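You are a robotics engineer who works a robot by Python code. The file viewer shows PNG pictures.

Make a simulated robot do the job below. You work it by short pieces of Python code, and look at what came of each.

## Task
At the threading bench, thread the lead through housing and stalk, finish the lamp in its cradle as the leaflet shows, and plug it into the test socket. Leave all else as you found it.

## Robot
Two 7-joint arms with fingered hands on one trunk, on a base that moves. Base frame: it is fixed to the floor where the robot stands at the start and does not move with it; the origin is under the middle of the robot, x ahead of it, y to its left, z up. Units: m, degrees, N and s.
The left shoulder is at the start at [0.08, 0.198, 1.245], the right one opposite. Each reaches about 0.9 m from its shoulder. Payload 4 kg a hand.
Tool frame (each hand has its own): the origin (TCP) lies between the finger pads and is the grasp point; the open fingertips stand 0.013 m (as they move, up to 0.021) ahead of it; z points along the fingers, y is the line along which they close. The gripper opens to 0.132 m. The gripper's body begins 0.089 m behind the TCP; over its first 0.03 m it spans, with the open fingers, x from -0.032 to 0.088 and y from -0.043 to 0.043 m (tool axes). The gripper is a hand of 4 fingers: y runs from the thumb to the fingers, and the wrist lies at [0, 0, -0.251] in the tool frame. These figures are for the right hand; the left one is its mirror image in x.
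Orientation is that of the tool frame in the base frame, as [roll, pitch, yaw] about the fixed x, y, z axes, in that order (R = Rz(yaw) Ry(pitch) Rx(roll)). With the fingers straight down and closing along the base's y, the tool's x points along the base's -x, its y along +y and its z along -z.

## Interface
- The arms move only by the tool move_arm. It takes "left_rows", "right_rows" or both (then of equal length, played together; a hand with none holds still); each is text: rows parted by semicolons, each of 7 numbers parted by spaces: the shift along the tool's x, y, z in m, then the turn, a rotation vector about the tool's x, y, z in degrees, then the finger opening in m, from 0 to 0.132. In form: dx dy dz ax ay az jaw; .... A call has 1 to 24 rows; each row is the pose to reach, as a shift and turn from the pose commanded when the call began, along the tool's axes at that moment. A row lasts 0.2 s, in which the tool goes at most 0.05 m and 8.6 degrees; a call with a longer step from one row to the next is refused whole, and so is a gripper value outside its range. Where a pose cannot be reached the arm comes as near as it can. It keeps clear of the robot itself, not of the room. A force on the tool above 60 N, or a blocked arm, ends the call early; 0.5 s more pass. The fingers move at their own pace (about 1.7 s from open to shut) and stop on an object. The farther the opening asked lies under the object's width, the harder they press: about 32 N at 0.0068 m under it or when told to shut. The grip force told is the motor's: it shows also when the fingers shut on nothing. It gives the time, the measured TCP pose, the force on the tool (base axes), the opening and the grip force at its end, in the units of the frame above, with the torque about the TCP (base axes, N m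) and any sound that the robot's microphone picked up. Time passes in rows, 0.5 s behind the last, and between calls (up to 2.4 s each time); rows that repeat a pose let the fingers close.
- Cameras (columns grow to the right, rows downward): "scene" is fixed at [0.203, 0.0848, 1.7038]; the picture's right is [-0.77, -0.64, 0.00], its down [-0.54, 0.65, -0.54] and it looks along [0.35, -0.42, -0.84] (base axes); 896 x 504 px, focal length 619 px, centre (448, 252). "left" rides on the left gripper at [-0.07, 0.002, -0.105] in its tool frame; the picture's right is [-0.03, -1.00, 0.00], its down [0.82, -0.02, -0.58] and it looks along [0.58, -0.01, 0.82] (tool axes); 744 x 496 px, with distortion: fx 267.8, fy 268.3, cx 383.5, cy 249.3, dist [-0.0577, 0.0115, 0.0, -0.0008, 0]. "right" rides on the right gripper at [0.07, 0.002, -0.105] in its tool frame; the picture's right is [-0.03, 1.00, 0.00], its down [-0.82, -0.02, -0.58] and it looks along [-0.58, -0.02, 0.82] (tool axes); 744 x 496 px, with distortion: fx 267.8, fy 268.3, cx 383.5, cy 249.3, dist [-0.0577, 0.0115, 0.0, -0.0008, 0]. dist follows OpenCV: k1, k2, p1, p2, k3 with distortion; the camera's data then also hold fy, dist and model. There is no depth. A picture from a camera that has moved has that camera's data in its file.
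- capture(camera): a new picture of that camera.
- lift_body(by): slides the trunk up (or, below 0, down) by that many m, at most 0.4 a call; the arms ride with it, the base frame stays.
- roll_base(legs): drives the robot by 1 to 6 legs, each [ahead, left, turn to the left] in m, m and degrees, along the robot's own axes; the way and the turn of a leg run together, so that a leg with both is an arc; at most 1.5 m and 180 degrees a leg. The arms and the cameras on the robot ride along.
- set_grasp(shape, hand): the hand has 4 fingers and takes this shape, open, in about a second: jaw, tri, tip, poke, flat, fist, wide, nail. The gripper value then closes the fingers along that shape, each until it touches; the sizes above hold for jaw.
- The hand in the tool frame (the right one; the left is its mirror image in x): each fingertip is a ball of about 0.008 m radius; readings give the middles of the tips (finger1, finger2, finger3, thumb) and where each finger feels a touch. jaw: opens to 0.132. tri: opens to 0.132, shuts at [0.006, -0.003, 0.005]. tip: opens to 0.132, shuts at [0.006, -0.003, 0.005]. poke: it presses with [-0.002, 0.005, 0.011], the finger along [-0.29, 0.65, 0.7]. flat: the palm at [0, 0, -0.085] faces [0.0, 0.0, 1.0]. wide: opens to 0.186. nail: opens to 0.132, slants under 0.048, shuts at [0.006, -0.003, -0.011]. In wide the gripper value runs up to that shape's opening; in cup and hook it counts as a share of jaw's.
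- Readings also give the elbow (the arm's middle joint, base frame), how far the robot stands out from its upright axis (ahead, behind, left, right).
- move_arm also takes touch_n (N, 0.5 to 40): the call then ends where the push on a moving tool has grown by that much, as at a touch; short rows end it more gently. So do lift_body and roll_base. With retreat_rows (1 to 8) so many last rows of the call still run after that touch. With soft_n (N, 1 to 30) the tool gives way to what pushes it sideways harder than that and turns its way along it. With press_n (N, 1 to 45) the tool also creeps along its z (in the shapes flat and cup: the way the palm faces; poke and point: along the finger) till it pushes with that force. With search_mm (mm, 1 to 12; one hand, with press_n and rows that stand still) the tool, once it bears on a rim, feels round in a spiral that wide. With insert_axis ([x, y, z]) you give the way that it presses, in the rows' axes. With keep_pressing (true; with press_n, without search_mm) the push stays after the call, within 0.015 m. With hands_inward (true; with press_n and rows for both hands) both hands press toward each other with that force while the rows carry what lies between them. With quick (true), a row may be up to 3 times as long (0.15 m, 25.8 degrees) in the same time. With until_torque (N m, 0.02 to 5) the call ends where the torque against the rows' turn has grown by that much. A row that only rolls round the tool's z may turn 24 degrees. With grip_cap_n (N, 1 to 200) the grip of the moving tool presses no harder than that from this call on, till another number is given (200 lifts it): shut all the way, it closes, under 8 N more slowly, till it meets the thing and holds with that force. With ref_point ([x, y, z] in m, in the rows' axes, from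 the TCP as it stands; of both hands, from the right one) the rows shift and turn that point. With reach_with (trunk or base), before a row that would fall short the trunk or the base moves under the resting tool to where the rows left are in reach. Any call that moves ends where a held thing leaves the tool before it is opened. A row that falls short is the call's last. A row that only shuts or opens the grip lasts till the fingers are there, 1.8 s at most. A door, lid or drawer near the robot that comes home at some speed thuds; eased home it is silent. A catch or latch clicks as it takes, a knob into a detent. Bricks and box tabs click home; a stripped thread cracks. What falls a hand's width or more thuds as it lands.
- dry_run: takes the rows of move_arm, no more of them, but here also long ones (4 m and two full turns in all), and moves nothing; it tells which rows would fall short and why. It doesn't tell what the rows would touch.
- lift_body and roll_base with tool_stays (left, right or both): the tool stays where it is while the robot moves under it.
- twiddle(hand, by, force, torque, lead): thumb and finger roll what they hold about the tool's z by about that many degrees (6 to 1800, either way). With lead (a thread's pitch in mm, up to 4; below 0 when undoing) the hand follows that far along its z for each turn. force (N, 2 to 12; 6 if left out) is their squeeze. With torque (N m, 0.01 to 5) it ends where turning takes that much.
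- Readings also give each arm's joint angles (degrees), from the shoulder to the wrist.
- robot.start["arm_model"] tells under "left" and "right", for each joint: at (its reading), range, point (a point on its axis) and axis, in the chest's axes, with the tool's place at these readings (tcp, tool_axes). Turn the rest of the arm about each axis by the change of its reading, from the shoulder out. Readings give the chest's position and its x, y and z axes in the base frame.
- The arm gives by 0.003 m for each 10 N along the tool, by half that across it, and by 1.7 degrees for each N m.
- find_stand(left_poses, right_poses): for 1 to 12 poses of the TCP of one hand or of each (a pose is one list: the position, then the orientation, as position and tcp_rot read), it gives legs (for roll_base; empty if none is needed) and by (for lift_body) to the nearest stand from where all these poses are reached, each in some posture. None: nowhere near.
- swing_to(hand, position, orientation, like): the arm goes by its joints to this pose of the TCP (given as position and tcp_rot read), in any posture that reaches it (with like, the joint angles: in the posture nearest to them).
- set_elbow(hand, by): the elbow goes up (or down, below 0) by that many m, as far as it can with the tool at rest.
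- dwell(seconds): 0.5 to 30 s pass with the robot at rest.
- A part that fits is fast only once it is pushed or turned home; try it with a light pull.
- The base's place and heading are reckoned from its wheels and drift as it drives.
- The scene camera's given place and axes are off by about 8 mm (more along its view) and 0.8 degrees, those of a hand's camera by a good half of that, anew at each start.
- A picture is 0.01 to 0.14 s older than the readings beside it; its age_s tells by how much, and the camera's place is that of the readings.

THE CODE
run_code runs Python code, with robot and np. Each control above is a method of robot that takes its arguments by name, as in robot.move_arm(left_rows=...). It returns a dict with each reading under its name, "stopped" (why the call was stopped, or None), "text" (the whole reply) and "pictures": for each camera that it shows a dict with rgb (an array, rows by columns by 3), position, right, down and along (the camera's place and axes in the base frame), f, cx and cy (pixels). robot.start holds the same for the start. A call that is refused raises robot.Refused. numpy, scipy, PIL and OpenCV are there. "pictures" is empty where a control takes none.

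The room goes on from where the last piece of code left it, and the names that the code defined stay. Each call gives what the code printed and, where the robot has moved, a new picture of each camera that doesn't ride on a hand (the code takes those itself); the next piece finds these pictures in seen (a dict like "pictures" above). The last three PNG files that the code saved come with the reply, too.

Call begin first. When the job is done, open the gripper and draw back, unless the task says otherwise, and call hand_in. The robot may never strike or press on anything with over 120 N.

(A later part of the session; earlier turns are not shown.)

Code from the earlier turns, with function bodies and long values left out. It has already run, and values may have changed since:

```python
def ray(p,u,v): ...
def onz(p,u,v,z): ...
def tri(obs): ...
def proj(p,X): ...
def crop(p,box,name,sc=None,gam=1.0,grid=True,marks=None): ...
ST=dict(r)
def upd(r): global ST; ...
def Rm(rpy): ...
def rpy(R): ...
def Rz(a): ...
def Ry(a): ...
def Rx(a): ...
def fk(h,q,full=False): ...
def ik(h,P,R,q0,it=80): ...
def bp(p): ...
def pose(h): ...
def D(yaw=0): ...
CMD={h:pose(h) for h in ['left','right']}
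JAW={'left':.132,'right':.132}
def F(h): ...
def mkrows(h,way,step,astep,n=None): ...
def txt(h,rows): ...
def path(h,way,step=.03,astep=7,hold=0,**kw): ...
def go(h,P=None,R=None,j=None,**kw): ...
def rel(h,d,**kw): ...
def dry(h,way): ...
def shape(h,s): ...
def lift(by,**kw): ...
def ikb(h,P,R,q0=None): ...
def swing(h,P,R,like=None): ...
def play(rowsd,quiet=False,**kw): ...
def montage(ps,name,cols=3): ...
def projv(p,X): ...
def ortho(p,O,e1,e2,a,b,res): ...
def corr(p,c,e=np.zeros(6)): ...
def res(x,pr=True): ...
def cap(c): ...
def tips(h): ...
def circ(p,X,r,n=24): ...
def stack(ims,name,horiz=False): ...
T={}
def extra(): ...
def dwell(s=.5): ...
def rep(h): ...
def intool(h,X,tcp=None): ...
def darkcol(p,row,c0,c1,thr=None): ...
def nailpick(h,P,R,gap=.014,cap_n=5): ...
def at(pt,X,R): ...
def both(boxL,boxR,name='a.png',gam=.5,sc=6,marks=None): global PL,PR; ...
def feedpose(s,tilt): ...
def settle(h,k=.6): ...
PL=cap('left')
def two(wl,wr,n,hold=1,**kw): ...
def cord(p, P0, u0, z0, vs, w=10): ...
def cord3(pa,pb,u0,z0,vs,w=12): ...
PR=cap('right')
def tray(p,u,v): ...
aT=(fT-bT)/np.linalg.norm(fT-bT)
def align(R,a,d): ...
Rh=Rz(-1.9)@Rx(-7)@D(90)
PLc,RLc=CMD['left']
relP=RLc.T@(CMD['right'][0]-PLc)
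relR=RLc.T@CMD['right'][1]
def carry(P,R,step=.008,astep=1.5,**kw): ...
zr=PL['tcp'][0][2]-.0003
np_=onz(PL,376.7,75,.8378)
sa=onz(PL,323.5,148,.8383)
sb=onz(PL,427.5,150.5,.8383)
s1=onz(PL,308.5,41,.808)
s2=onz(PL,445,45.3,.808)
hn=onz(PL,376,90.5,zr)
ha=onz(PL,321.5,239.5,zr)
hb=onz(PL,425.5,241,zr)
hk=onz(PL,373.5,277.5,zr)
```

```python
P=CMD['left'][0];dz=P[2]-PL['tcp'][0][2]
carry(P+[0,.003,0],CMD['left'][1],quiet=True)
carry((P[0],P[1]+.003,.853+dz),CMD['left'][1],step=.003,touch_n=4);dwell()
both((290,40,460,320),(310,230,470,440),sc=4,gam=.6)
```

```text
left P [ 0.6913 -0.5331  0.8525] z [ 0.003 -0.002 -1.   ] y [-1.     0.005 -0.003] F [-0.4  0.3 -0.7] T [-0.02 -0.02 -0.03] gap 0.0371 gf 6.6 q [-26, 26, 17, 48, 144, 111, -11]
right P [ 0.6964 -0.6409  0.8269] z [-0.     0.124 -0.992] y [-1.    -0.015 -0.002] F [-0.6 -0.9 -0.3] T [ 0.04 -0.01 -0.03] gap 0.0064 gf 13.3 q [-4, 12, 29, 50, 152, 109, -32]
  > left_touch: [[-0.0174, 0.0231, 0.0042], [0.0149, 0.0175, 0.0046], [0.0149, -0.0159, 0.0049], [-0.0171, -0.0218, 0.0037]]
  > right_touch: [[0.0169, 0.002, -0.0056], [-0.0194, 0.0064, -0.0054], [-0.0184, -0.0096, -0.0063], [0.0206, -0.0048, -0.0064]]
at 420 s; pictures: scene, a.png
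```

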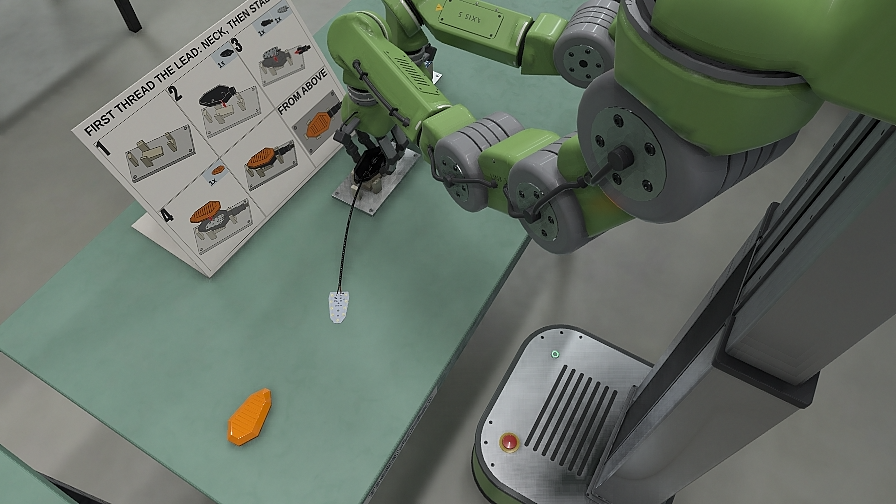

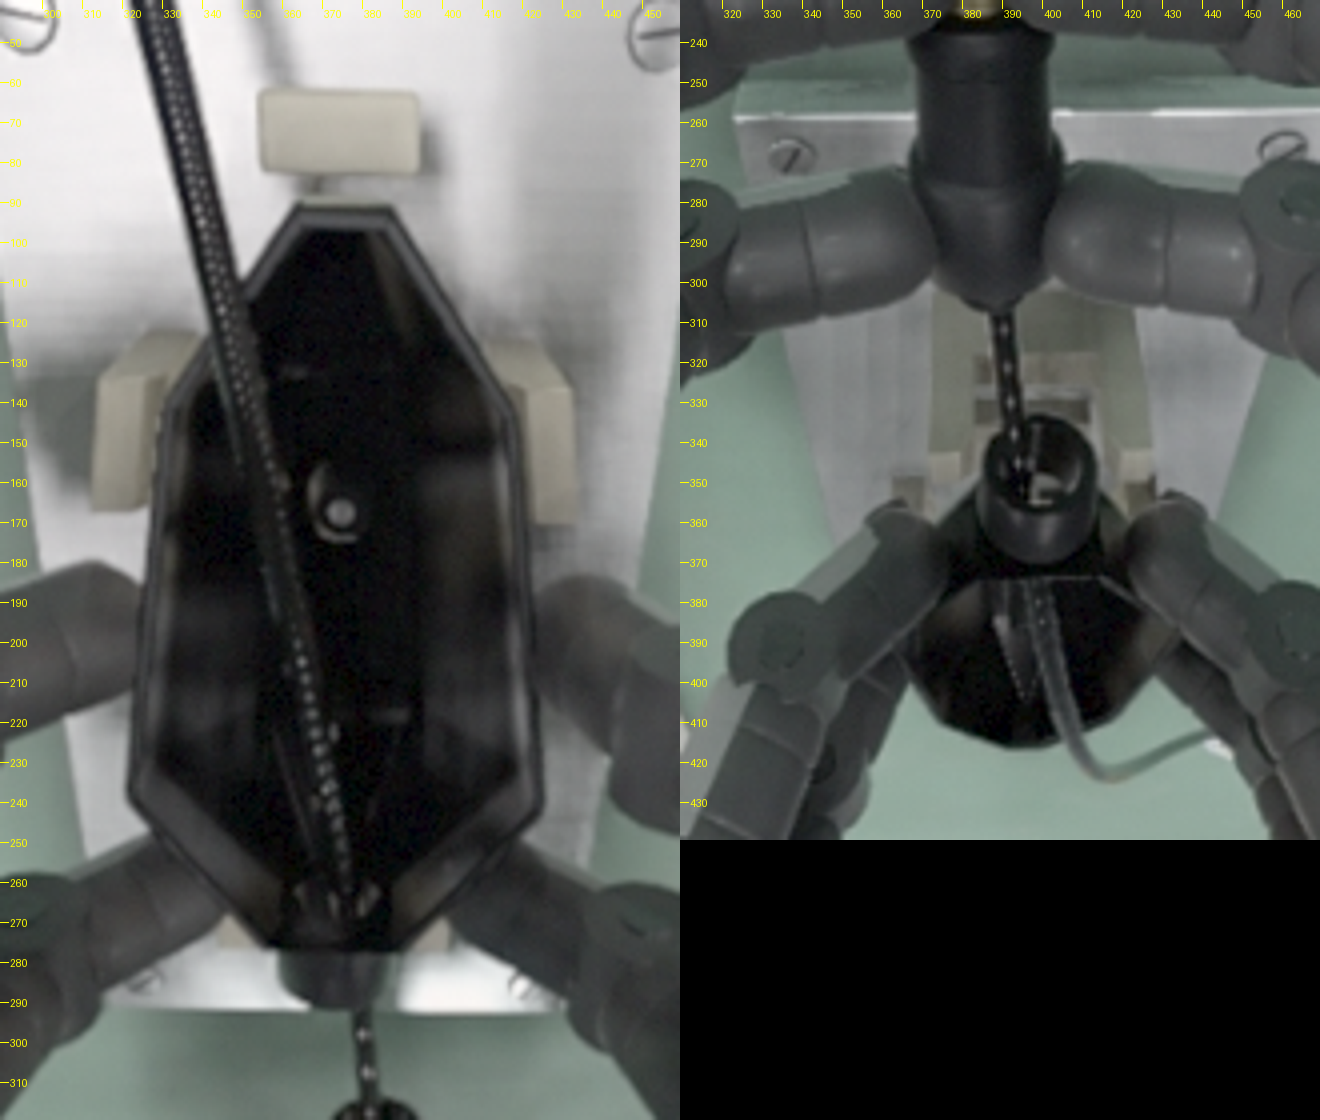

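```python
zr=PL['tcp'][0][2]-.0003
print(onz(PL,374.5,82.5,.8378),onz(PL,376,90.5,zr))
P=CMD['left'][0];dz=P[2]-PL['tcp'][0][2]
carry(P+[-.0008,0,0],CMD['left'][1],quiet=True)
carry((P[0]-.0008,P[1],.836+dz),CMD['left'][1],step=.0015,touch_n=4);dwell();rep('left');rep('right');extra()
both((290,40,460,320),(310,230,470,440),sc=4,gam=.6)
```

```text
[ 0.6914 -0.4692  0.8378] [ 0.6922 -0.4711  0.8522]
STOPPED stopped in row 11 (left hand): the force on the tool changed by as much as was asked; the commanded pose now lies on the row's line, as far along as the tool got
left P [ 0.6912 -0.5333  0.842 ] z [ 0.003 -0.002 -1.   ] y [-1.     0.005 -0.003] F [-0.1  0.8  1.3] T [-0.03  0.01  0.01] gap 0.0371 gf 7.9 q [-26, 27, 16, 47, 145, 109, -9]
right P [ 0.6943 -0.6391  0.8119] z [-0.     0.124 -0.992] y [-1.    -0.015 -0.002] F [0.3 0.1 0. ] T [0.01 0.02 0.04] gap 0.0066 gf 13.4 q [-4, 13, 27, 49, 153, 106, -31]
  > left_touch: [[-0.0165, 0.0233, 0.0043], [0.0147, 0.0171, 0.0053], [0.0151, -0.0155, 0.0045], [-0.0176, -0.0223, 0.0038]]
  > right_touch: [[0.0169, 0.0022, -0.0058], [-0.0203, 0.007, -0.006], [-0.0185, -0.0104, -0.0063], [0.0207, -0.0057, -0.0055]]
  > stopped in row 11 (left hand): the force on the tool changed by as much as was asked; the commanded pose now lies on the row's line, as far along as the tool got
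left P [ 0.6909 -0.5333  0.8421] z [ 0.003 -0.002 -1.   ] y [-1.     0.005 -0.003] F [0.  0.2 1.1] T [-0.02 -0.01  0.01] gap 0.0372 gf 6.6 q [-26, 27, 16, 47, 145, 109, -9]
right P [ 0.6941 -0.6391  0.8121] z [-0.     0.124 -0.992] y [-1.    -0.015 -0.002] F [ 0.2 -0.4 -1.2] T [0.   0.02 0.02] gap 0.0066 gf 13.9 q [-4, 12, 27, 49, 153, 106, -31]
  > left_touch: [[-0.0175, 0.023, 0.0036], [0.0157, 0.0169, 0.0043], [0.0159, -0.0164, 0.0041], [-0.0187, -0.0221, 0.0041]]
  > right_touch: [[0.0174, 0.0018, -0.0062], [-0.0191, 0.0074, -0.0058], [-0.0179, -0.0106, -0.0058], [0.0212, -0.0047, -0.0057]]
at 424 s; pictures: scene, a.png
```

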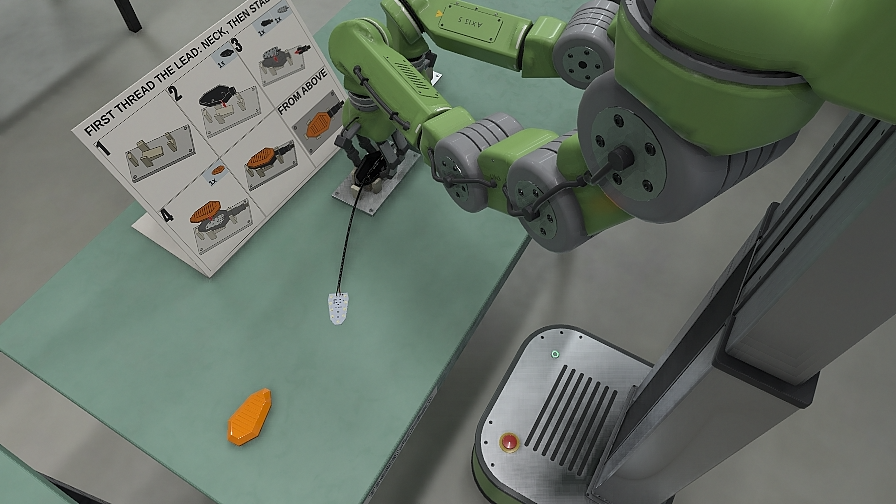

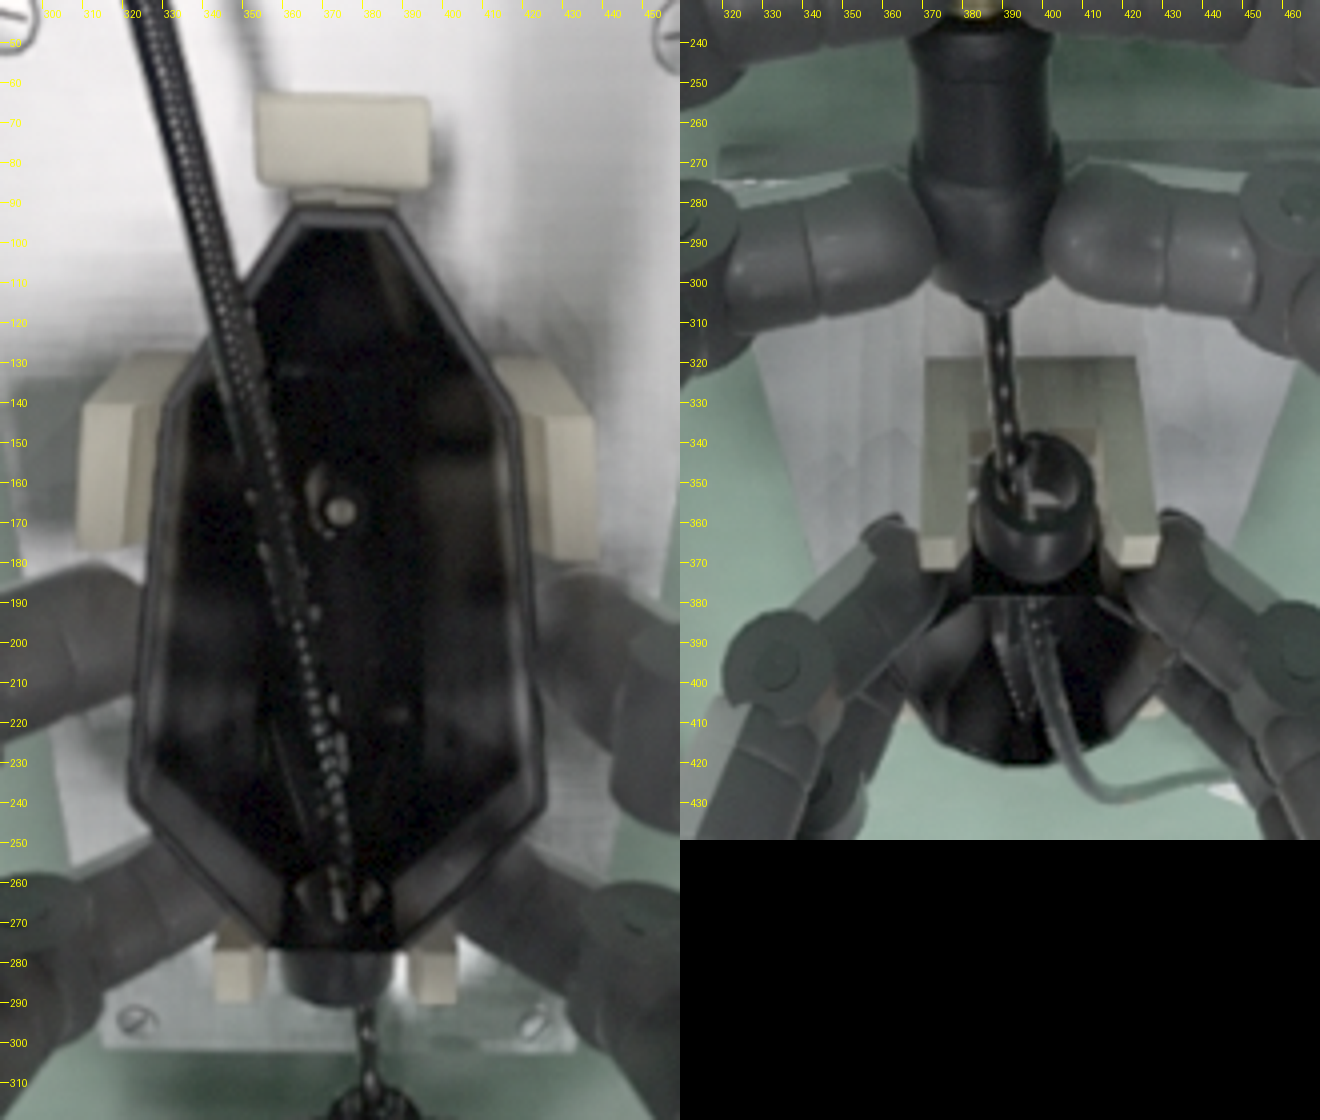

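```python
rel('left',(0,0,-.003),step=.0007,touch_n=5,hold=1);dwell();rep('left');print(ST['left_fingertips'])
both((290,40,460,330),(310,230,470,440),sc=4,gam=.5)
```

```text
STOPPED stopped in row 5 (left hand): the force on the tool changed by as much as was asked; the commanded pose now lies on the row's line, as far along as the tool got
left P [ 0.6899 -0.5328  0.8404] z [ 0.003 -0.002 -1.   ] y [-1.     0.005 -0.003] F [-0.2 -0.3  0.8] T [ 0.03 -0.02  0.03] gap 0.0367 gf 9.0 q [-26, 27, 16, 47, 145, 109, -9]
  > left_touch: [[-0.0167, 0.0234, 0.0044], [0.0147, 0.017, 0.0046], [0.0145, -0.0162, 0.0052], [-0.0177, -0.0218, 0.0038]]
  > right_touch: [[0.0175, 0.002, -0.0058], [-0.0204, 0.0059, -0.0053], [-0.0178, -0.0102, -0.0053], [0.0201, -0.0045, -0.0066]]
  > stopped in row 5 (left hand): the force on the tool changed by as much as was asked; the commanded pose now lies on the row's line, as far along as the tool got
left P [ 0.6898 -0.5325  0.8406] z [ 0.003 -0.002 -1.   ] y [-1.     0.005 -0.003] F [ 0.2 -1.2  2. ] T [ 0.01 -0.    0.02] gap 0.0362 gf 8.1 q [-26, 27, 16, 47, 145, 109, -9]
[[-0.0185, 0.0279, 0.0046], [0.0178, 0.022, 0.0052], [0.0178, -0.0217, 0.005], [-0.0192, -0.0266, 0.0051]]
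at 427 s; pictures: scene, a.png
```

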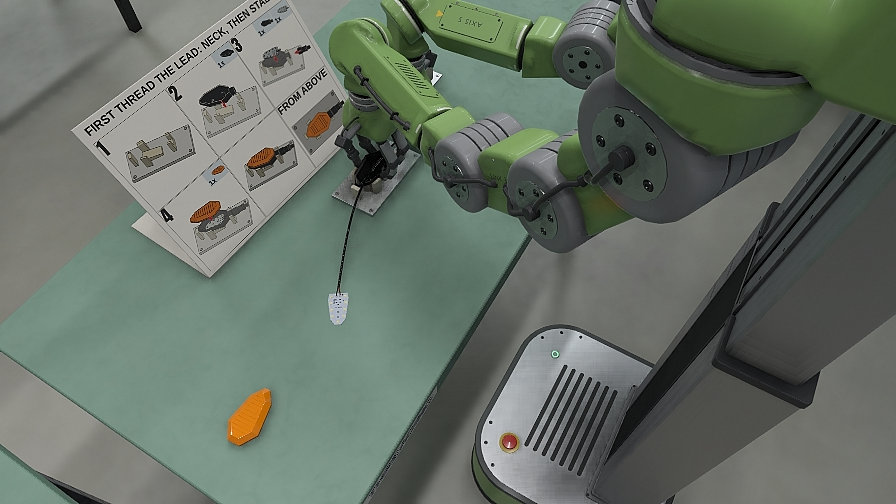

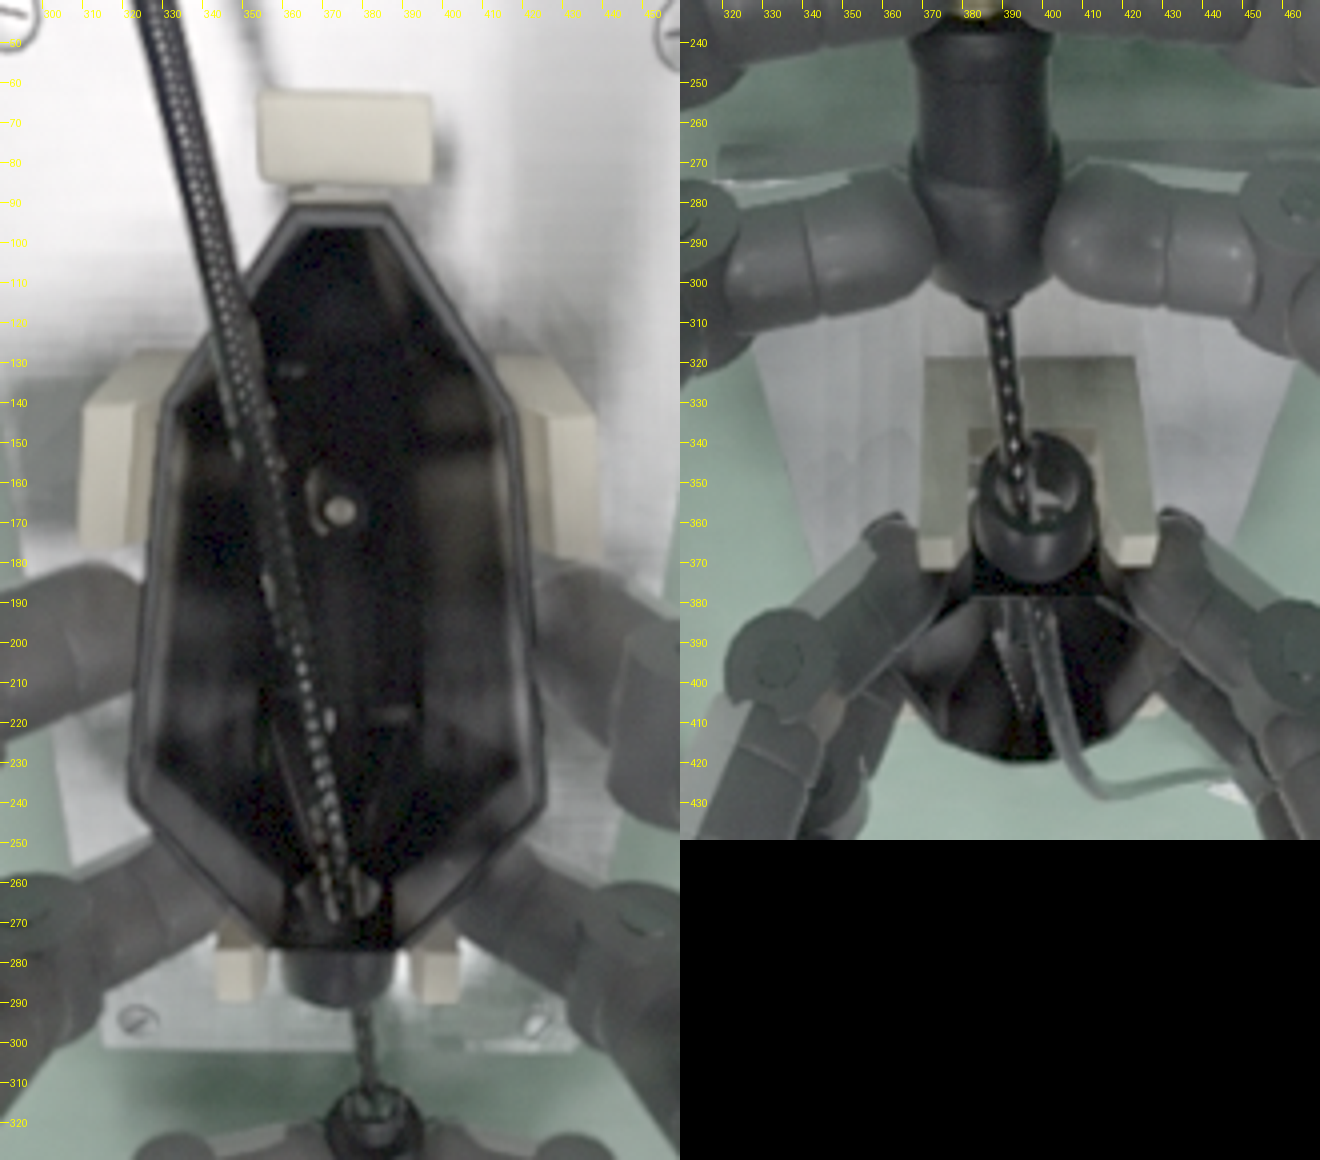

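```python
def circle3(C,axis,r,n=16):
    a=np.cross(axis,[0,0,1.]);a/=np.linalg.norm(a);b=np.cross(axis,a)
    return [np.array(C)+r*(a*np.cos(t)+b*np.sin(t)) for t in np.linspace(0,2*np.pi,n,endpoint=False)]
Nk,e=tri([(PL,374,281),(PR,398,349.5)]);M,e_=tri([(PL,381.7,316),(PR,387.5,300.7)]);print(Nk,e,M,e_,intool('right',M,PR['tcp']))
ax=np.array([.005,1,0]);ax/=np.linalg.norm(ax)
Rr=align(D(90),aT,ax);Pm,_=PR['tcp'];dP=CMD['right'][0]-Pm
fT2=intool('right',M,PR['tcp'])
way=[(at(fT2,Nk-ax*.03,Rr)+dP,Rr,None)]
dry('right',way)
path('right',way,step=.003,astep=1.5,hold=2);dwell()
both((330,240,420,350),(345,270,435,380),sc=7,gam=.5,marks=circle3(Nk,ax,.0088))
```

```text
[ 0.69   -0.5703  0.8297] [0.0003, 0.0003] [ 0.6956 -0.6093  0.8229] [0.0007, 0.0007] [-0.031  -0.0022 -0.0069]
every row is in reach
right fingertips at the last pose, as now bent (base frame): [[0.783, -0.521, 0.835], [0.773, -0.487, 0.835], [0.799, -0.482, 0.835], [0.801, -0.52, 0.835]]
right P [ 0.6888 -0.6319  0.8238] z [-0.002  0.002 -1.   ] y [-1.     0.016  0.002] F [ 0.4  0.5 -0.8] T [ 0.02 -0.01  0.01] gap 0.0062 gf 13.6 q [-8, 11, 30, 50, 144, 110, -26]
  > left_touch: [[-0.0176, 0.0226, 0.0038], [0.0151, 0.0168, 0.0044], [0.0147, -0.0161, 0.0051], [-0.0184, -0.0224, 0.0048]]
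  > right_touch: [[0.0173, 0.0019, -0.0064], [-0.0195, 0.0072, -0.0061], [-0.0179, -0.0094, -0.0062], [0.0225, -0.0053, -0.0036]]
at 429 s; pictures: scene, a.png
```

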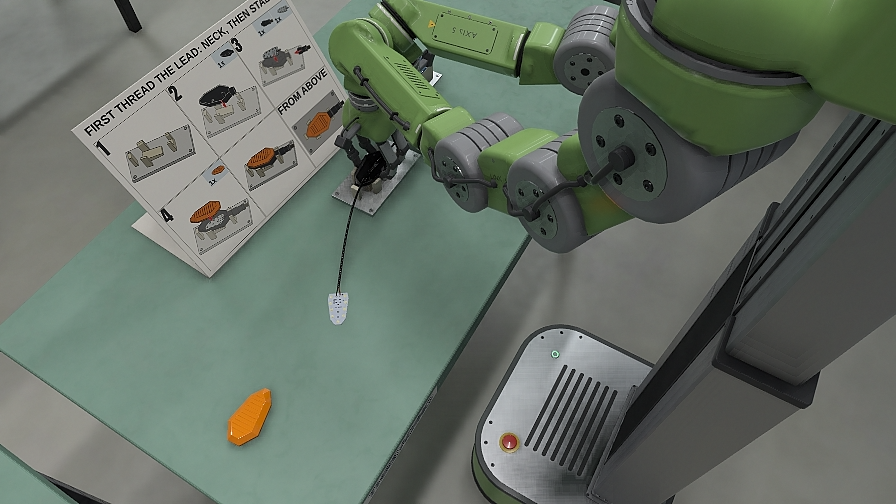

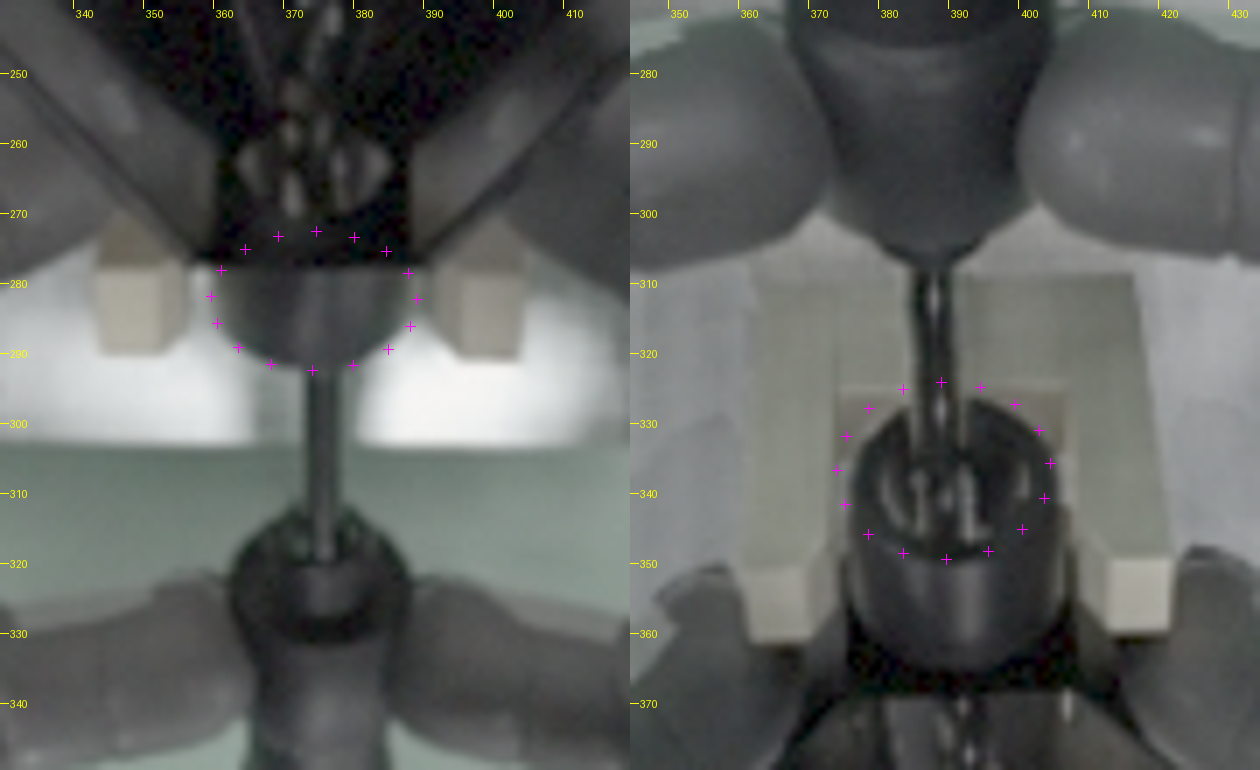

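```python
for j in (.045,.052,.066): go('left',j=j,hold=1,quiet=True)
CMD['left']=pose('left')
rel('left',(0,0,.022),step=.005,quiet=True)
go('left',(.690,-.50,.865),Rx(-8)@D(90),j=.09,step=.008,astep=3,hold=1,quiet=True);settle('left')
rel('right',ax*.024,step=.003,hold=2);dwell()
both((330,270,420,380),(345,250,435,360),sc=7,gam=.5)
crop(PL,(280,60,470,380),'b.png',sc=3,gam=.6)
```

```text
right P [ 0.6886 -0.6077  0.823 ] z [-0.002  0.002 -1.   ] y [-1.     0.016  0.002] F [ 0.3 -0.2 -1.1] T [ 0.01 -0.01 -0.01] gap 0.0056 gf 13.8 q [-11, 12, 29, 50, 145, 110, -23]
  > right_touch: [[0.0161, 0.0015, -0.0046], [-0.0201, 0.0067, -0.006], [-0.0184, -0.0098, -0.0058], [0.0211, -0.0052, -0.0036]]
at 440 s; pictures: scene, a.png, b.png
```

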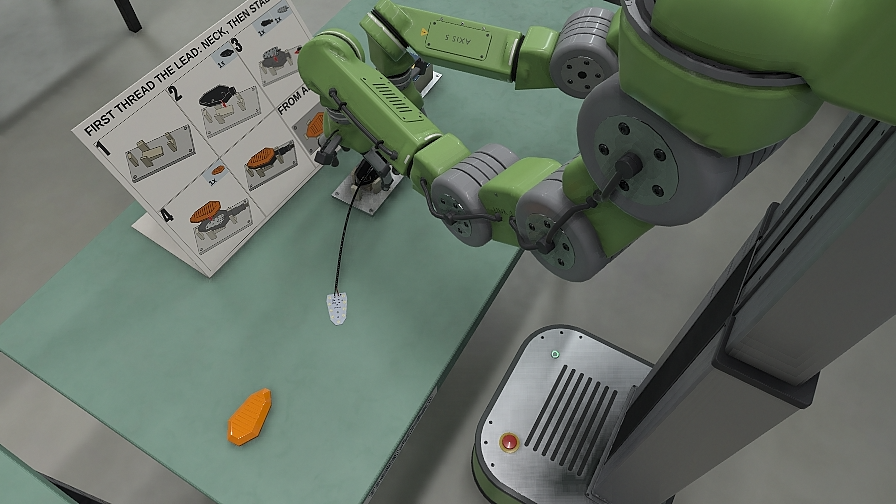

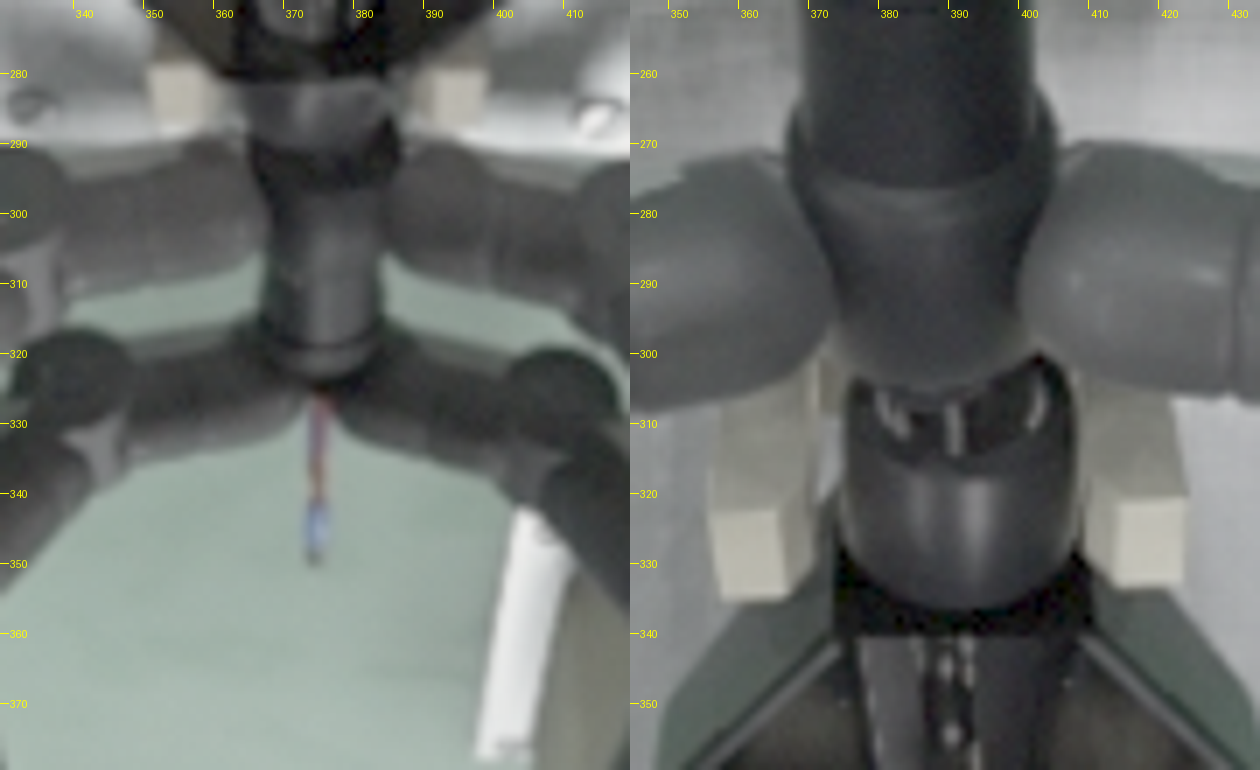

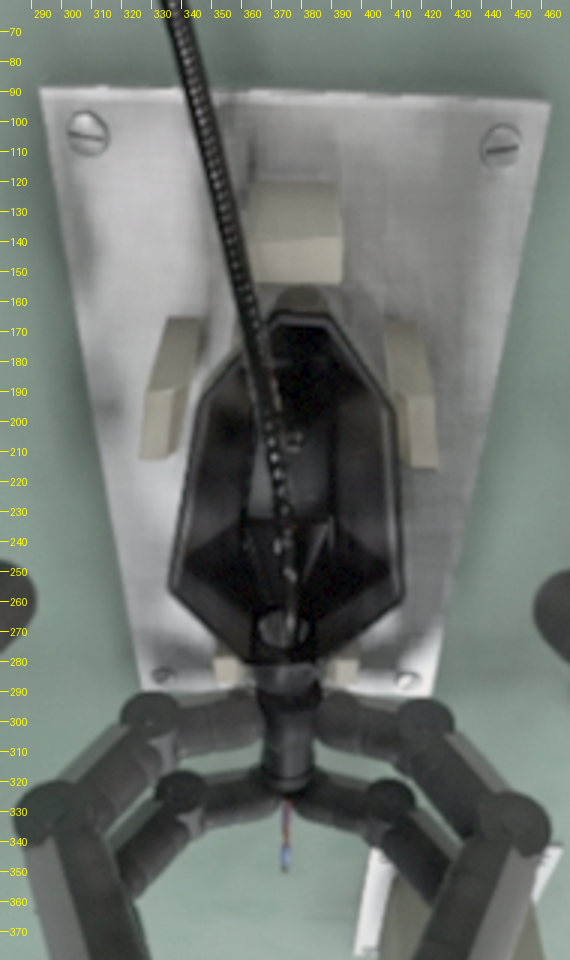

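```python
print(tri([(PL,374.8,291.3),(PR,391.8,317.3)]),tri([(PL,375.8,296.7),(PR,387,305)]))
way=[((.62,-.47,.90),D(130),None),((.60,-.49,.86),D(160),None)]
dry('left',way)
path('left',way,hold=2);dwell()
PL2=cap('left');crop(PL2,(0,0,744,496),'a.png',sc=2,gam=.6,marks=[Nk])
```

```text
(array([ 0.6898, -0.5745,  0.838 ]), [0.001, 0.001]) (array([ 0.6912, -0.5823,  0.8371]), [0.0004, 0.0004])
every row is in reach
left fingertips at the last pose, as now bent (base frame): [[0.65, -0.427, 0.856], [0.685, -0.434, 0.856], [0.704, -0.329, 0.856], [0.667, -0.323, 0.856]]
left P [ 0.6018 -0.4899  0.8605] z [-0.003  0.001 -1.   ] y [-0.342 -0.94  -0.   ] F [ 0.8 -0.6  0. ] T [-0.   -0.01 -0.02] gap 0.0866 gf 0.1 q [-26, 3, 24, 76, 133, 129, 49]
  > right_touch: [[0.0161, 0.0026, -0.0054], [-0.02, 0.0064, -0.0062], [-0.0189, -0.0101, -0.006], [0.0205, -0.005, -0.0046]]
at 444 s; pictures: scene, a.png
```

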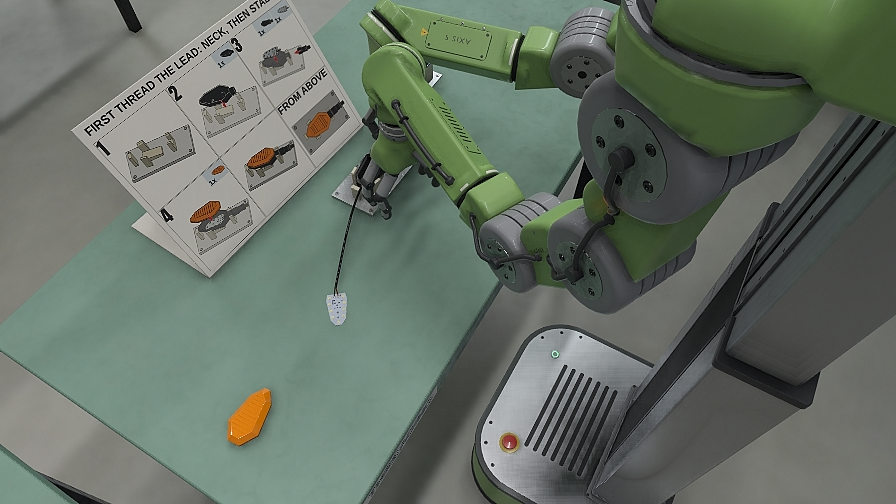

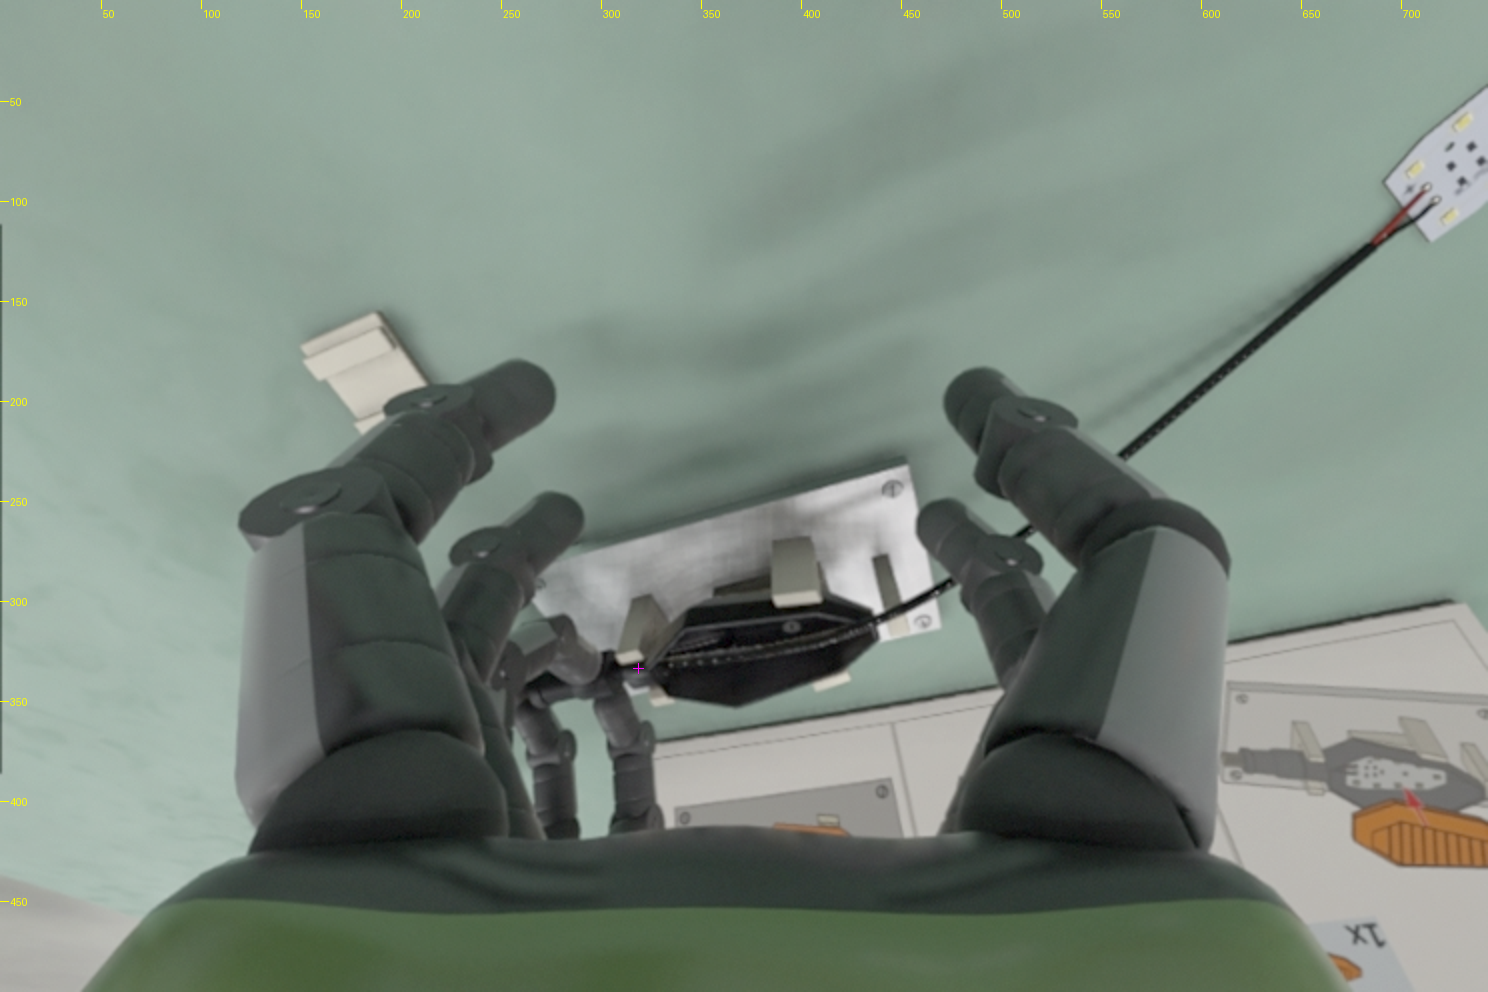

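```python
path('left',[((.62,-.47,.90),D(130),None),((.690,-.50,.875),Rx(-10)@D(90),None)],hold=1,quiet=True)
rel('right',(-.0014,0,.0012),hold=1,quiet=True)
rel('right',ax*.012,step=.001,touch_n=6,hold=1);dwell();rep('right');extra()
both((330,130,420,350),(340,180,440,350),sc=4,gam=.5)
```

```text
right P [ 0.6875 -0.5962  0.8247] z [-0.002  0.002 -1.   ] y [-1.     0.016  0.002] F [-0.3 -2.6  0.1] T [ 0.05 -0.03 -0.02] gap 0.0055 gf 13.5 q [-12, 12, 29, 50, 144, 110, -22]
  > right_touch: [[0.0161, 0.002, -0.0051], [-0.0204, 0.0069, -0.0059], [-0.0189, -0.0099, -0.0064], [0.0209, -0.0044, -0.0038]]
right P [ 0.6875 -0.5961  0.8247] z [-0.002  0.002 -1.   ] y [-1.     0.016  0.002] F [ 0.1 -1.6 -1.2] T [ 0.06 -0.01 -0.01] gap 0.0055 gf 14.7 q [-12, 12, 29, 50, 144, 110, -22]
  > right_touch: [[0.0157, 0.0016, -0.0051], [-0.0196, 0.0065, -0.0057], [-0.0191, -0.0101, -0.0061], [0.021, -0.0045, -0.0039]]
at 451 s; pictures: scene, a.png
```

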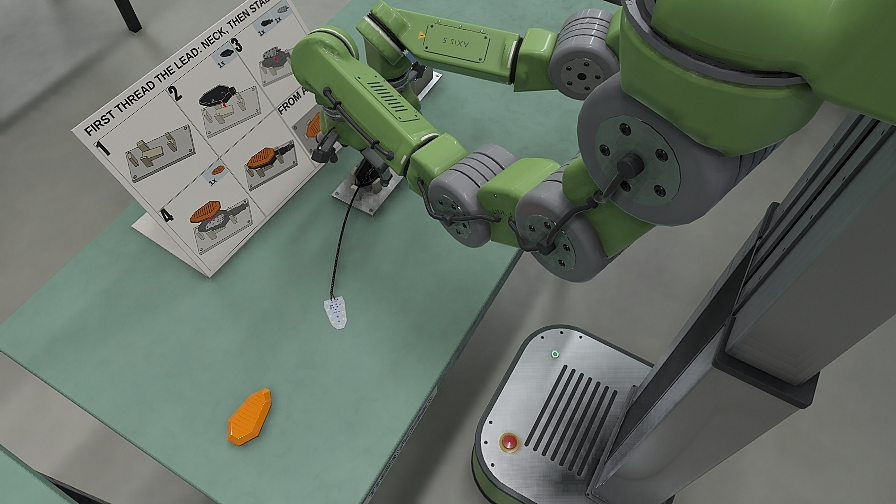

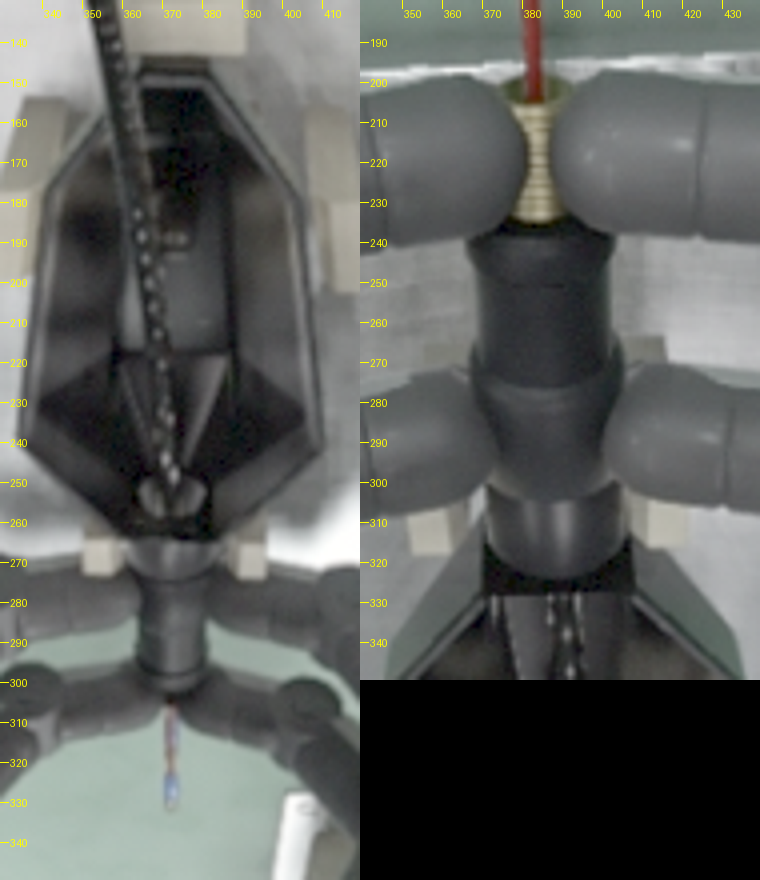

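```python
rel('right',ax*.005,step=.0007,touch_n=12,hold=1);dwell();rep('right');extra();print(ST['right_fingertips'])
both((330,130,420,350),(340,180,440,350),sc=4,gam=.5)
```

```text
STOPPED stopped in row 9 (right hand): the force on the tool changed by as much as was asked; the commanded pose now lies on the row's line, as far along as the tool got
right P [ 0.6878 -0.596   0.8242] z [ 0.     0.002 -1.   ] y [-1.     0.016 -0.   ] F [-0.2 -6.5  0.7] T [ 0.11  0.03 -0.03] gap 0.0052 gf 13.7 q [-12, 12, 28, 50, 145, 110, -22]
  > right_touch: [[0.0166, 0.0025, -0.0057], [-0.0203, 0.0067, -0.006], [-0.018, -0.0093, -0.0064], [0.0208, -0.0047, -0.004]]
  > heard: snap
  > stopped in row 9 (right hand): the force on the tool changed by as much as was asked; the commanded pose now lies on the row's line, as far along as the tool got
right P [ 0.6879 -0.596   0.8243] z [ 0.     0.002 -1.   ] y [-1.     0.016 -0.   ] F [ 0.1 -5.1  0.8] T [ 0.12  0.01 -0.01] gap 0.0052 gf 14.0 q [-12, 12, 28, 50, 145, 110, -22]
  > right_touch: [[0.0161, 0.0017, -0.0057], [-0.0204, 0.0067, -0.0066], [-0.0185, -0.0101, -0.0073], [0.0208, -0.0047, -0.0036]]
[[0.0181, 0.0067, -0.0112], [-0.0181, 0.0121, -0.0112], [-0.0174, -0.0151, -0.0104], [0.019, -0.0098, -0.011]]
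at 454 s; pictures: scene, a.png
```

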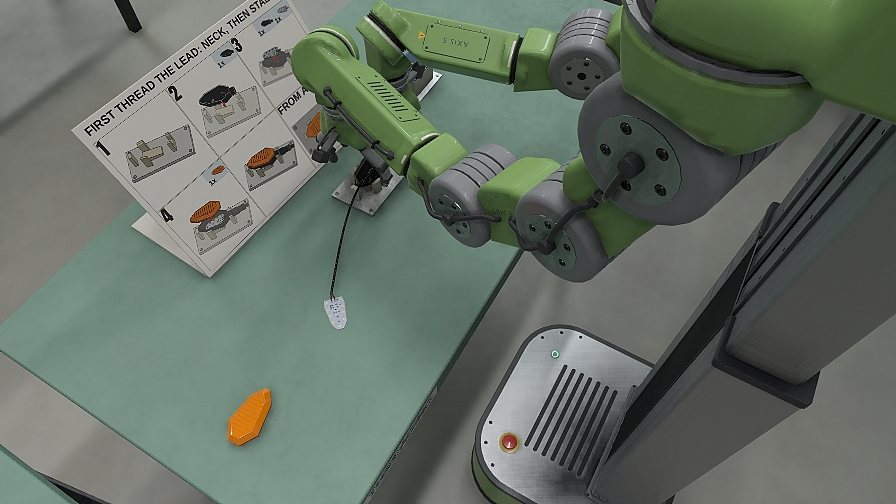

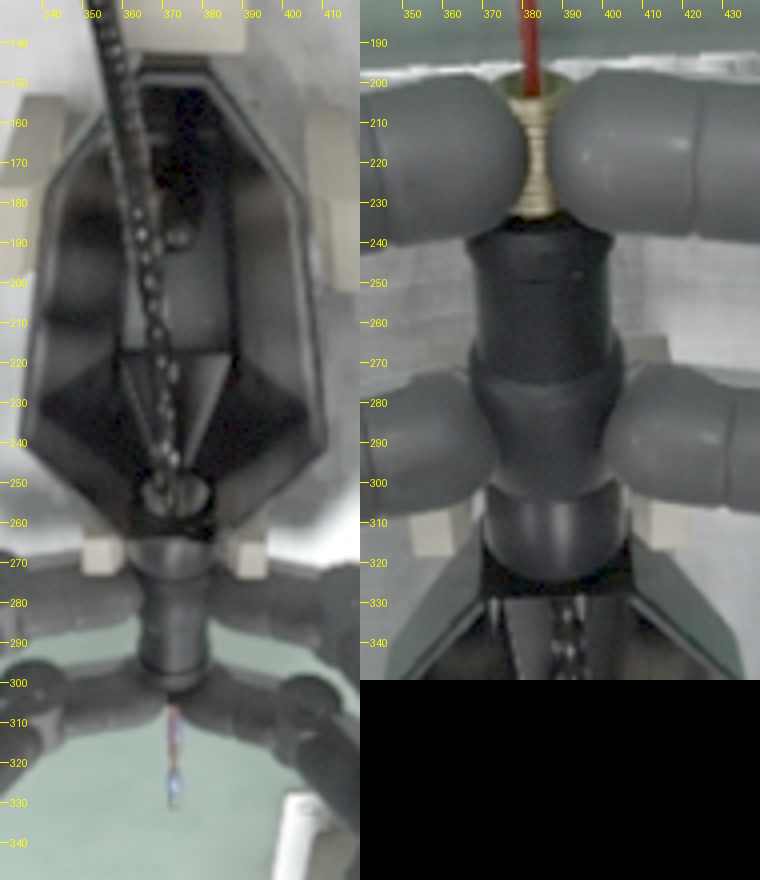

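```python
v0=pose('right')[0][1]
rel('right',-ax*.002,step=.001,hold=2)
rel('right',-ax*.007,step=.0007,touch_n=4,hold=1);dwell();rep('right');extra()
both((330,130,420,350),(340,180,440,350),sc=4,gam=.5)
```

```text
right P [ 0.6876 -0.5961  0.8245] z [-0.002  0.    -1.   ] y [-1.     0.017  0.002] F [ 1.  -1.5 -0.6] T [ 0.07  0.03 -0.03] gap 0.0052 gf 14.2 q [-12, 12, 28, 50, 145, 110, -22]
  > right_touch: [[0.0158, 0.0019, -0.0062], [-0.0192, 0.0065, -0.0062], [-0.0168, -0.0103, -0.0064], [0.0201, -0.0052, -0.0035]]
STOPPED stopped in row 10 (right hand): the force on the tool changed by as much as was asked; the commanded pose now lies on the row's line, as far along as the tool got
right P [ 0.6887 -0.6009  0.826 ] z [-0.003  0.    -1.   ] y [-1.     0.016  0.003] F [ 0.   1.9 -0.2] T [-0.02  0.02  0.01] gap 0.0052 gf 14.1 q [-12, 12, 29, 50, 144, 110, -23]
  > right_touch: [[0.0161, 0.0021, -0.0059], [-0.0195, 0.0066, -0.0057], [-0.0185, -0.0097, -0.0072], [0.0184, -0.0052, -0.004]]
  > stopped in row 10 (right hand): the force on the tool changed by as much as was asked; the commanded pose now lies on the row's line, as far along as the tool got
right P [ 0.6886 -0.601   0.8259] z [-0.002  0.    -1.   ] y [-1.     0.016  0.002] F [-0.3  2.2  0. ] T [-0.   -0.02 -0.03] gap 0.0053 gf 14.1 q [-12, 12, 29, 50, 144, 110, -23]
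  > right_touch: [[0.0167, 0.0013, -0.0056], [-0.02, 0.0065, -0.0056], [-0.0197, -0.0094, -0.0065], [0.0188, -0.0048, -0.0044]]
at 458 s; pictures: scene, a.png
```

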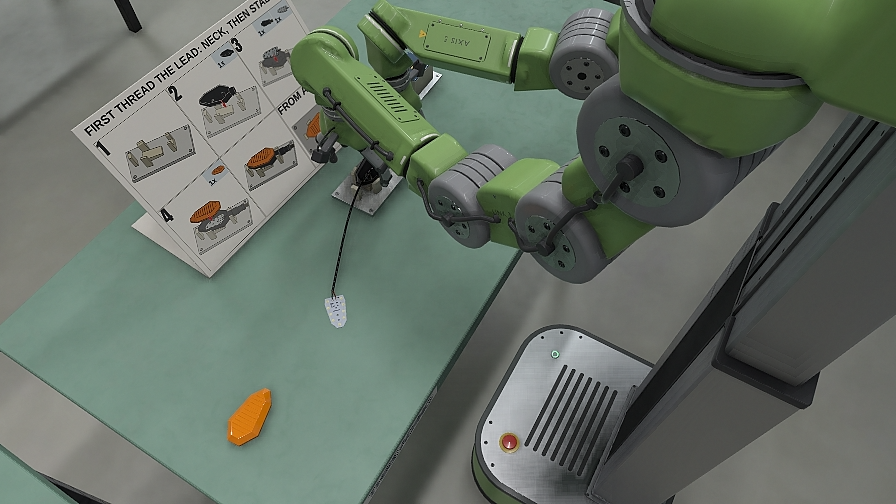

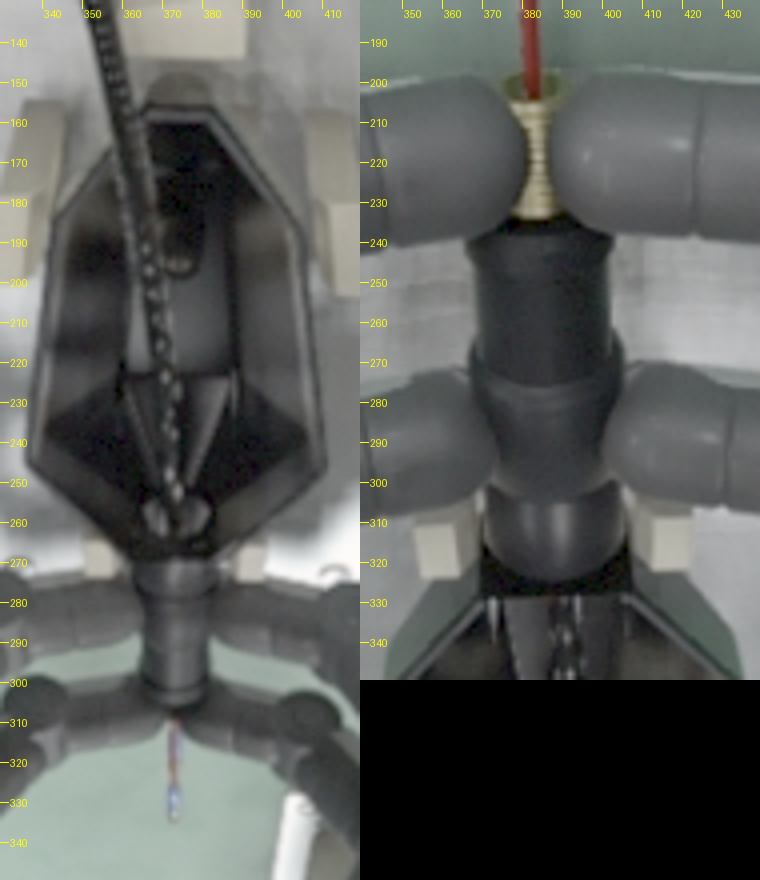

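```python
go('right',pose('right')[0]+[0,.003,-.0008],step=.001,hold=2)
for j in (.008,.013,.018,.026): go('right',j=j,hold=1,quiet=True)
rel('right',(0,-.003,.025),step=.005,quiet=True)
go('right',(.689,-.655,.85),D(90),j=.018,step=.008,hold=2,quiet=True);settle('right')
both((310,110,440,370),(320,140,450,400),sc=4,gam=.55)
```

```text
right P [ 0.6879 -0.5981  0.8242] z [-0.002  0.005 -1.   ] y [-1.     0.016  0.002] F [-0.1 -0.9  0.3] T [0.16 0.   0.01] gap 0.0055 gf 14.2 q [-12, 12, 28, 50, 145, 110, -22]
  > right_touch: [[0.0166, 0.0025, -0.0053], [-0.0203, 0.007, -0.0066], [-0.018, -0.0102, -0.0066], [0.02, -0.0055, -0.0042]]
at 468 s; pictures: scene, a.png
```

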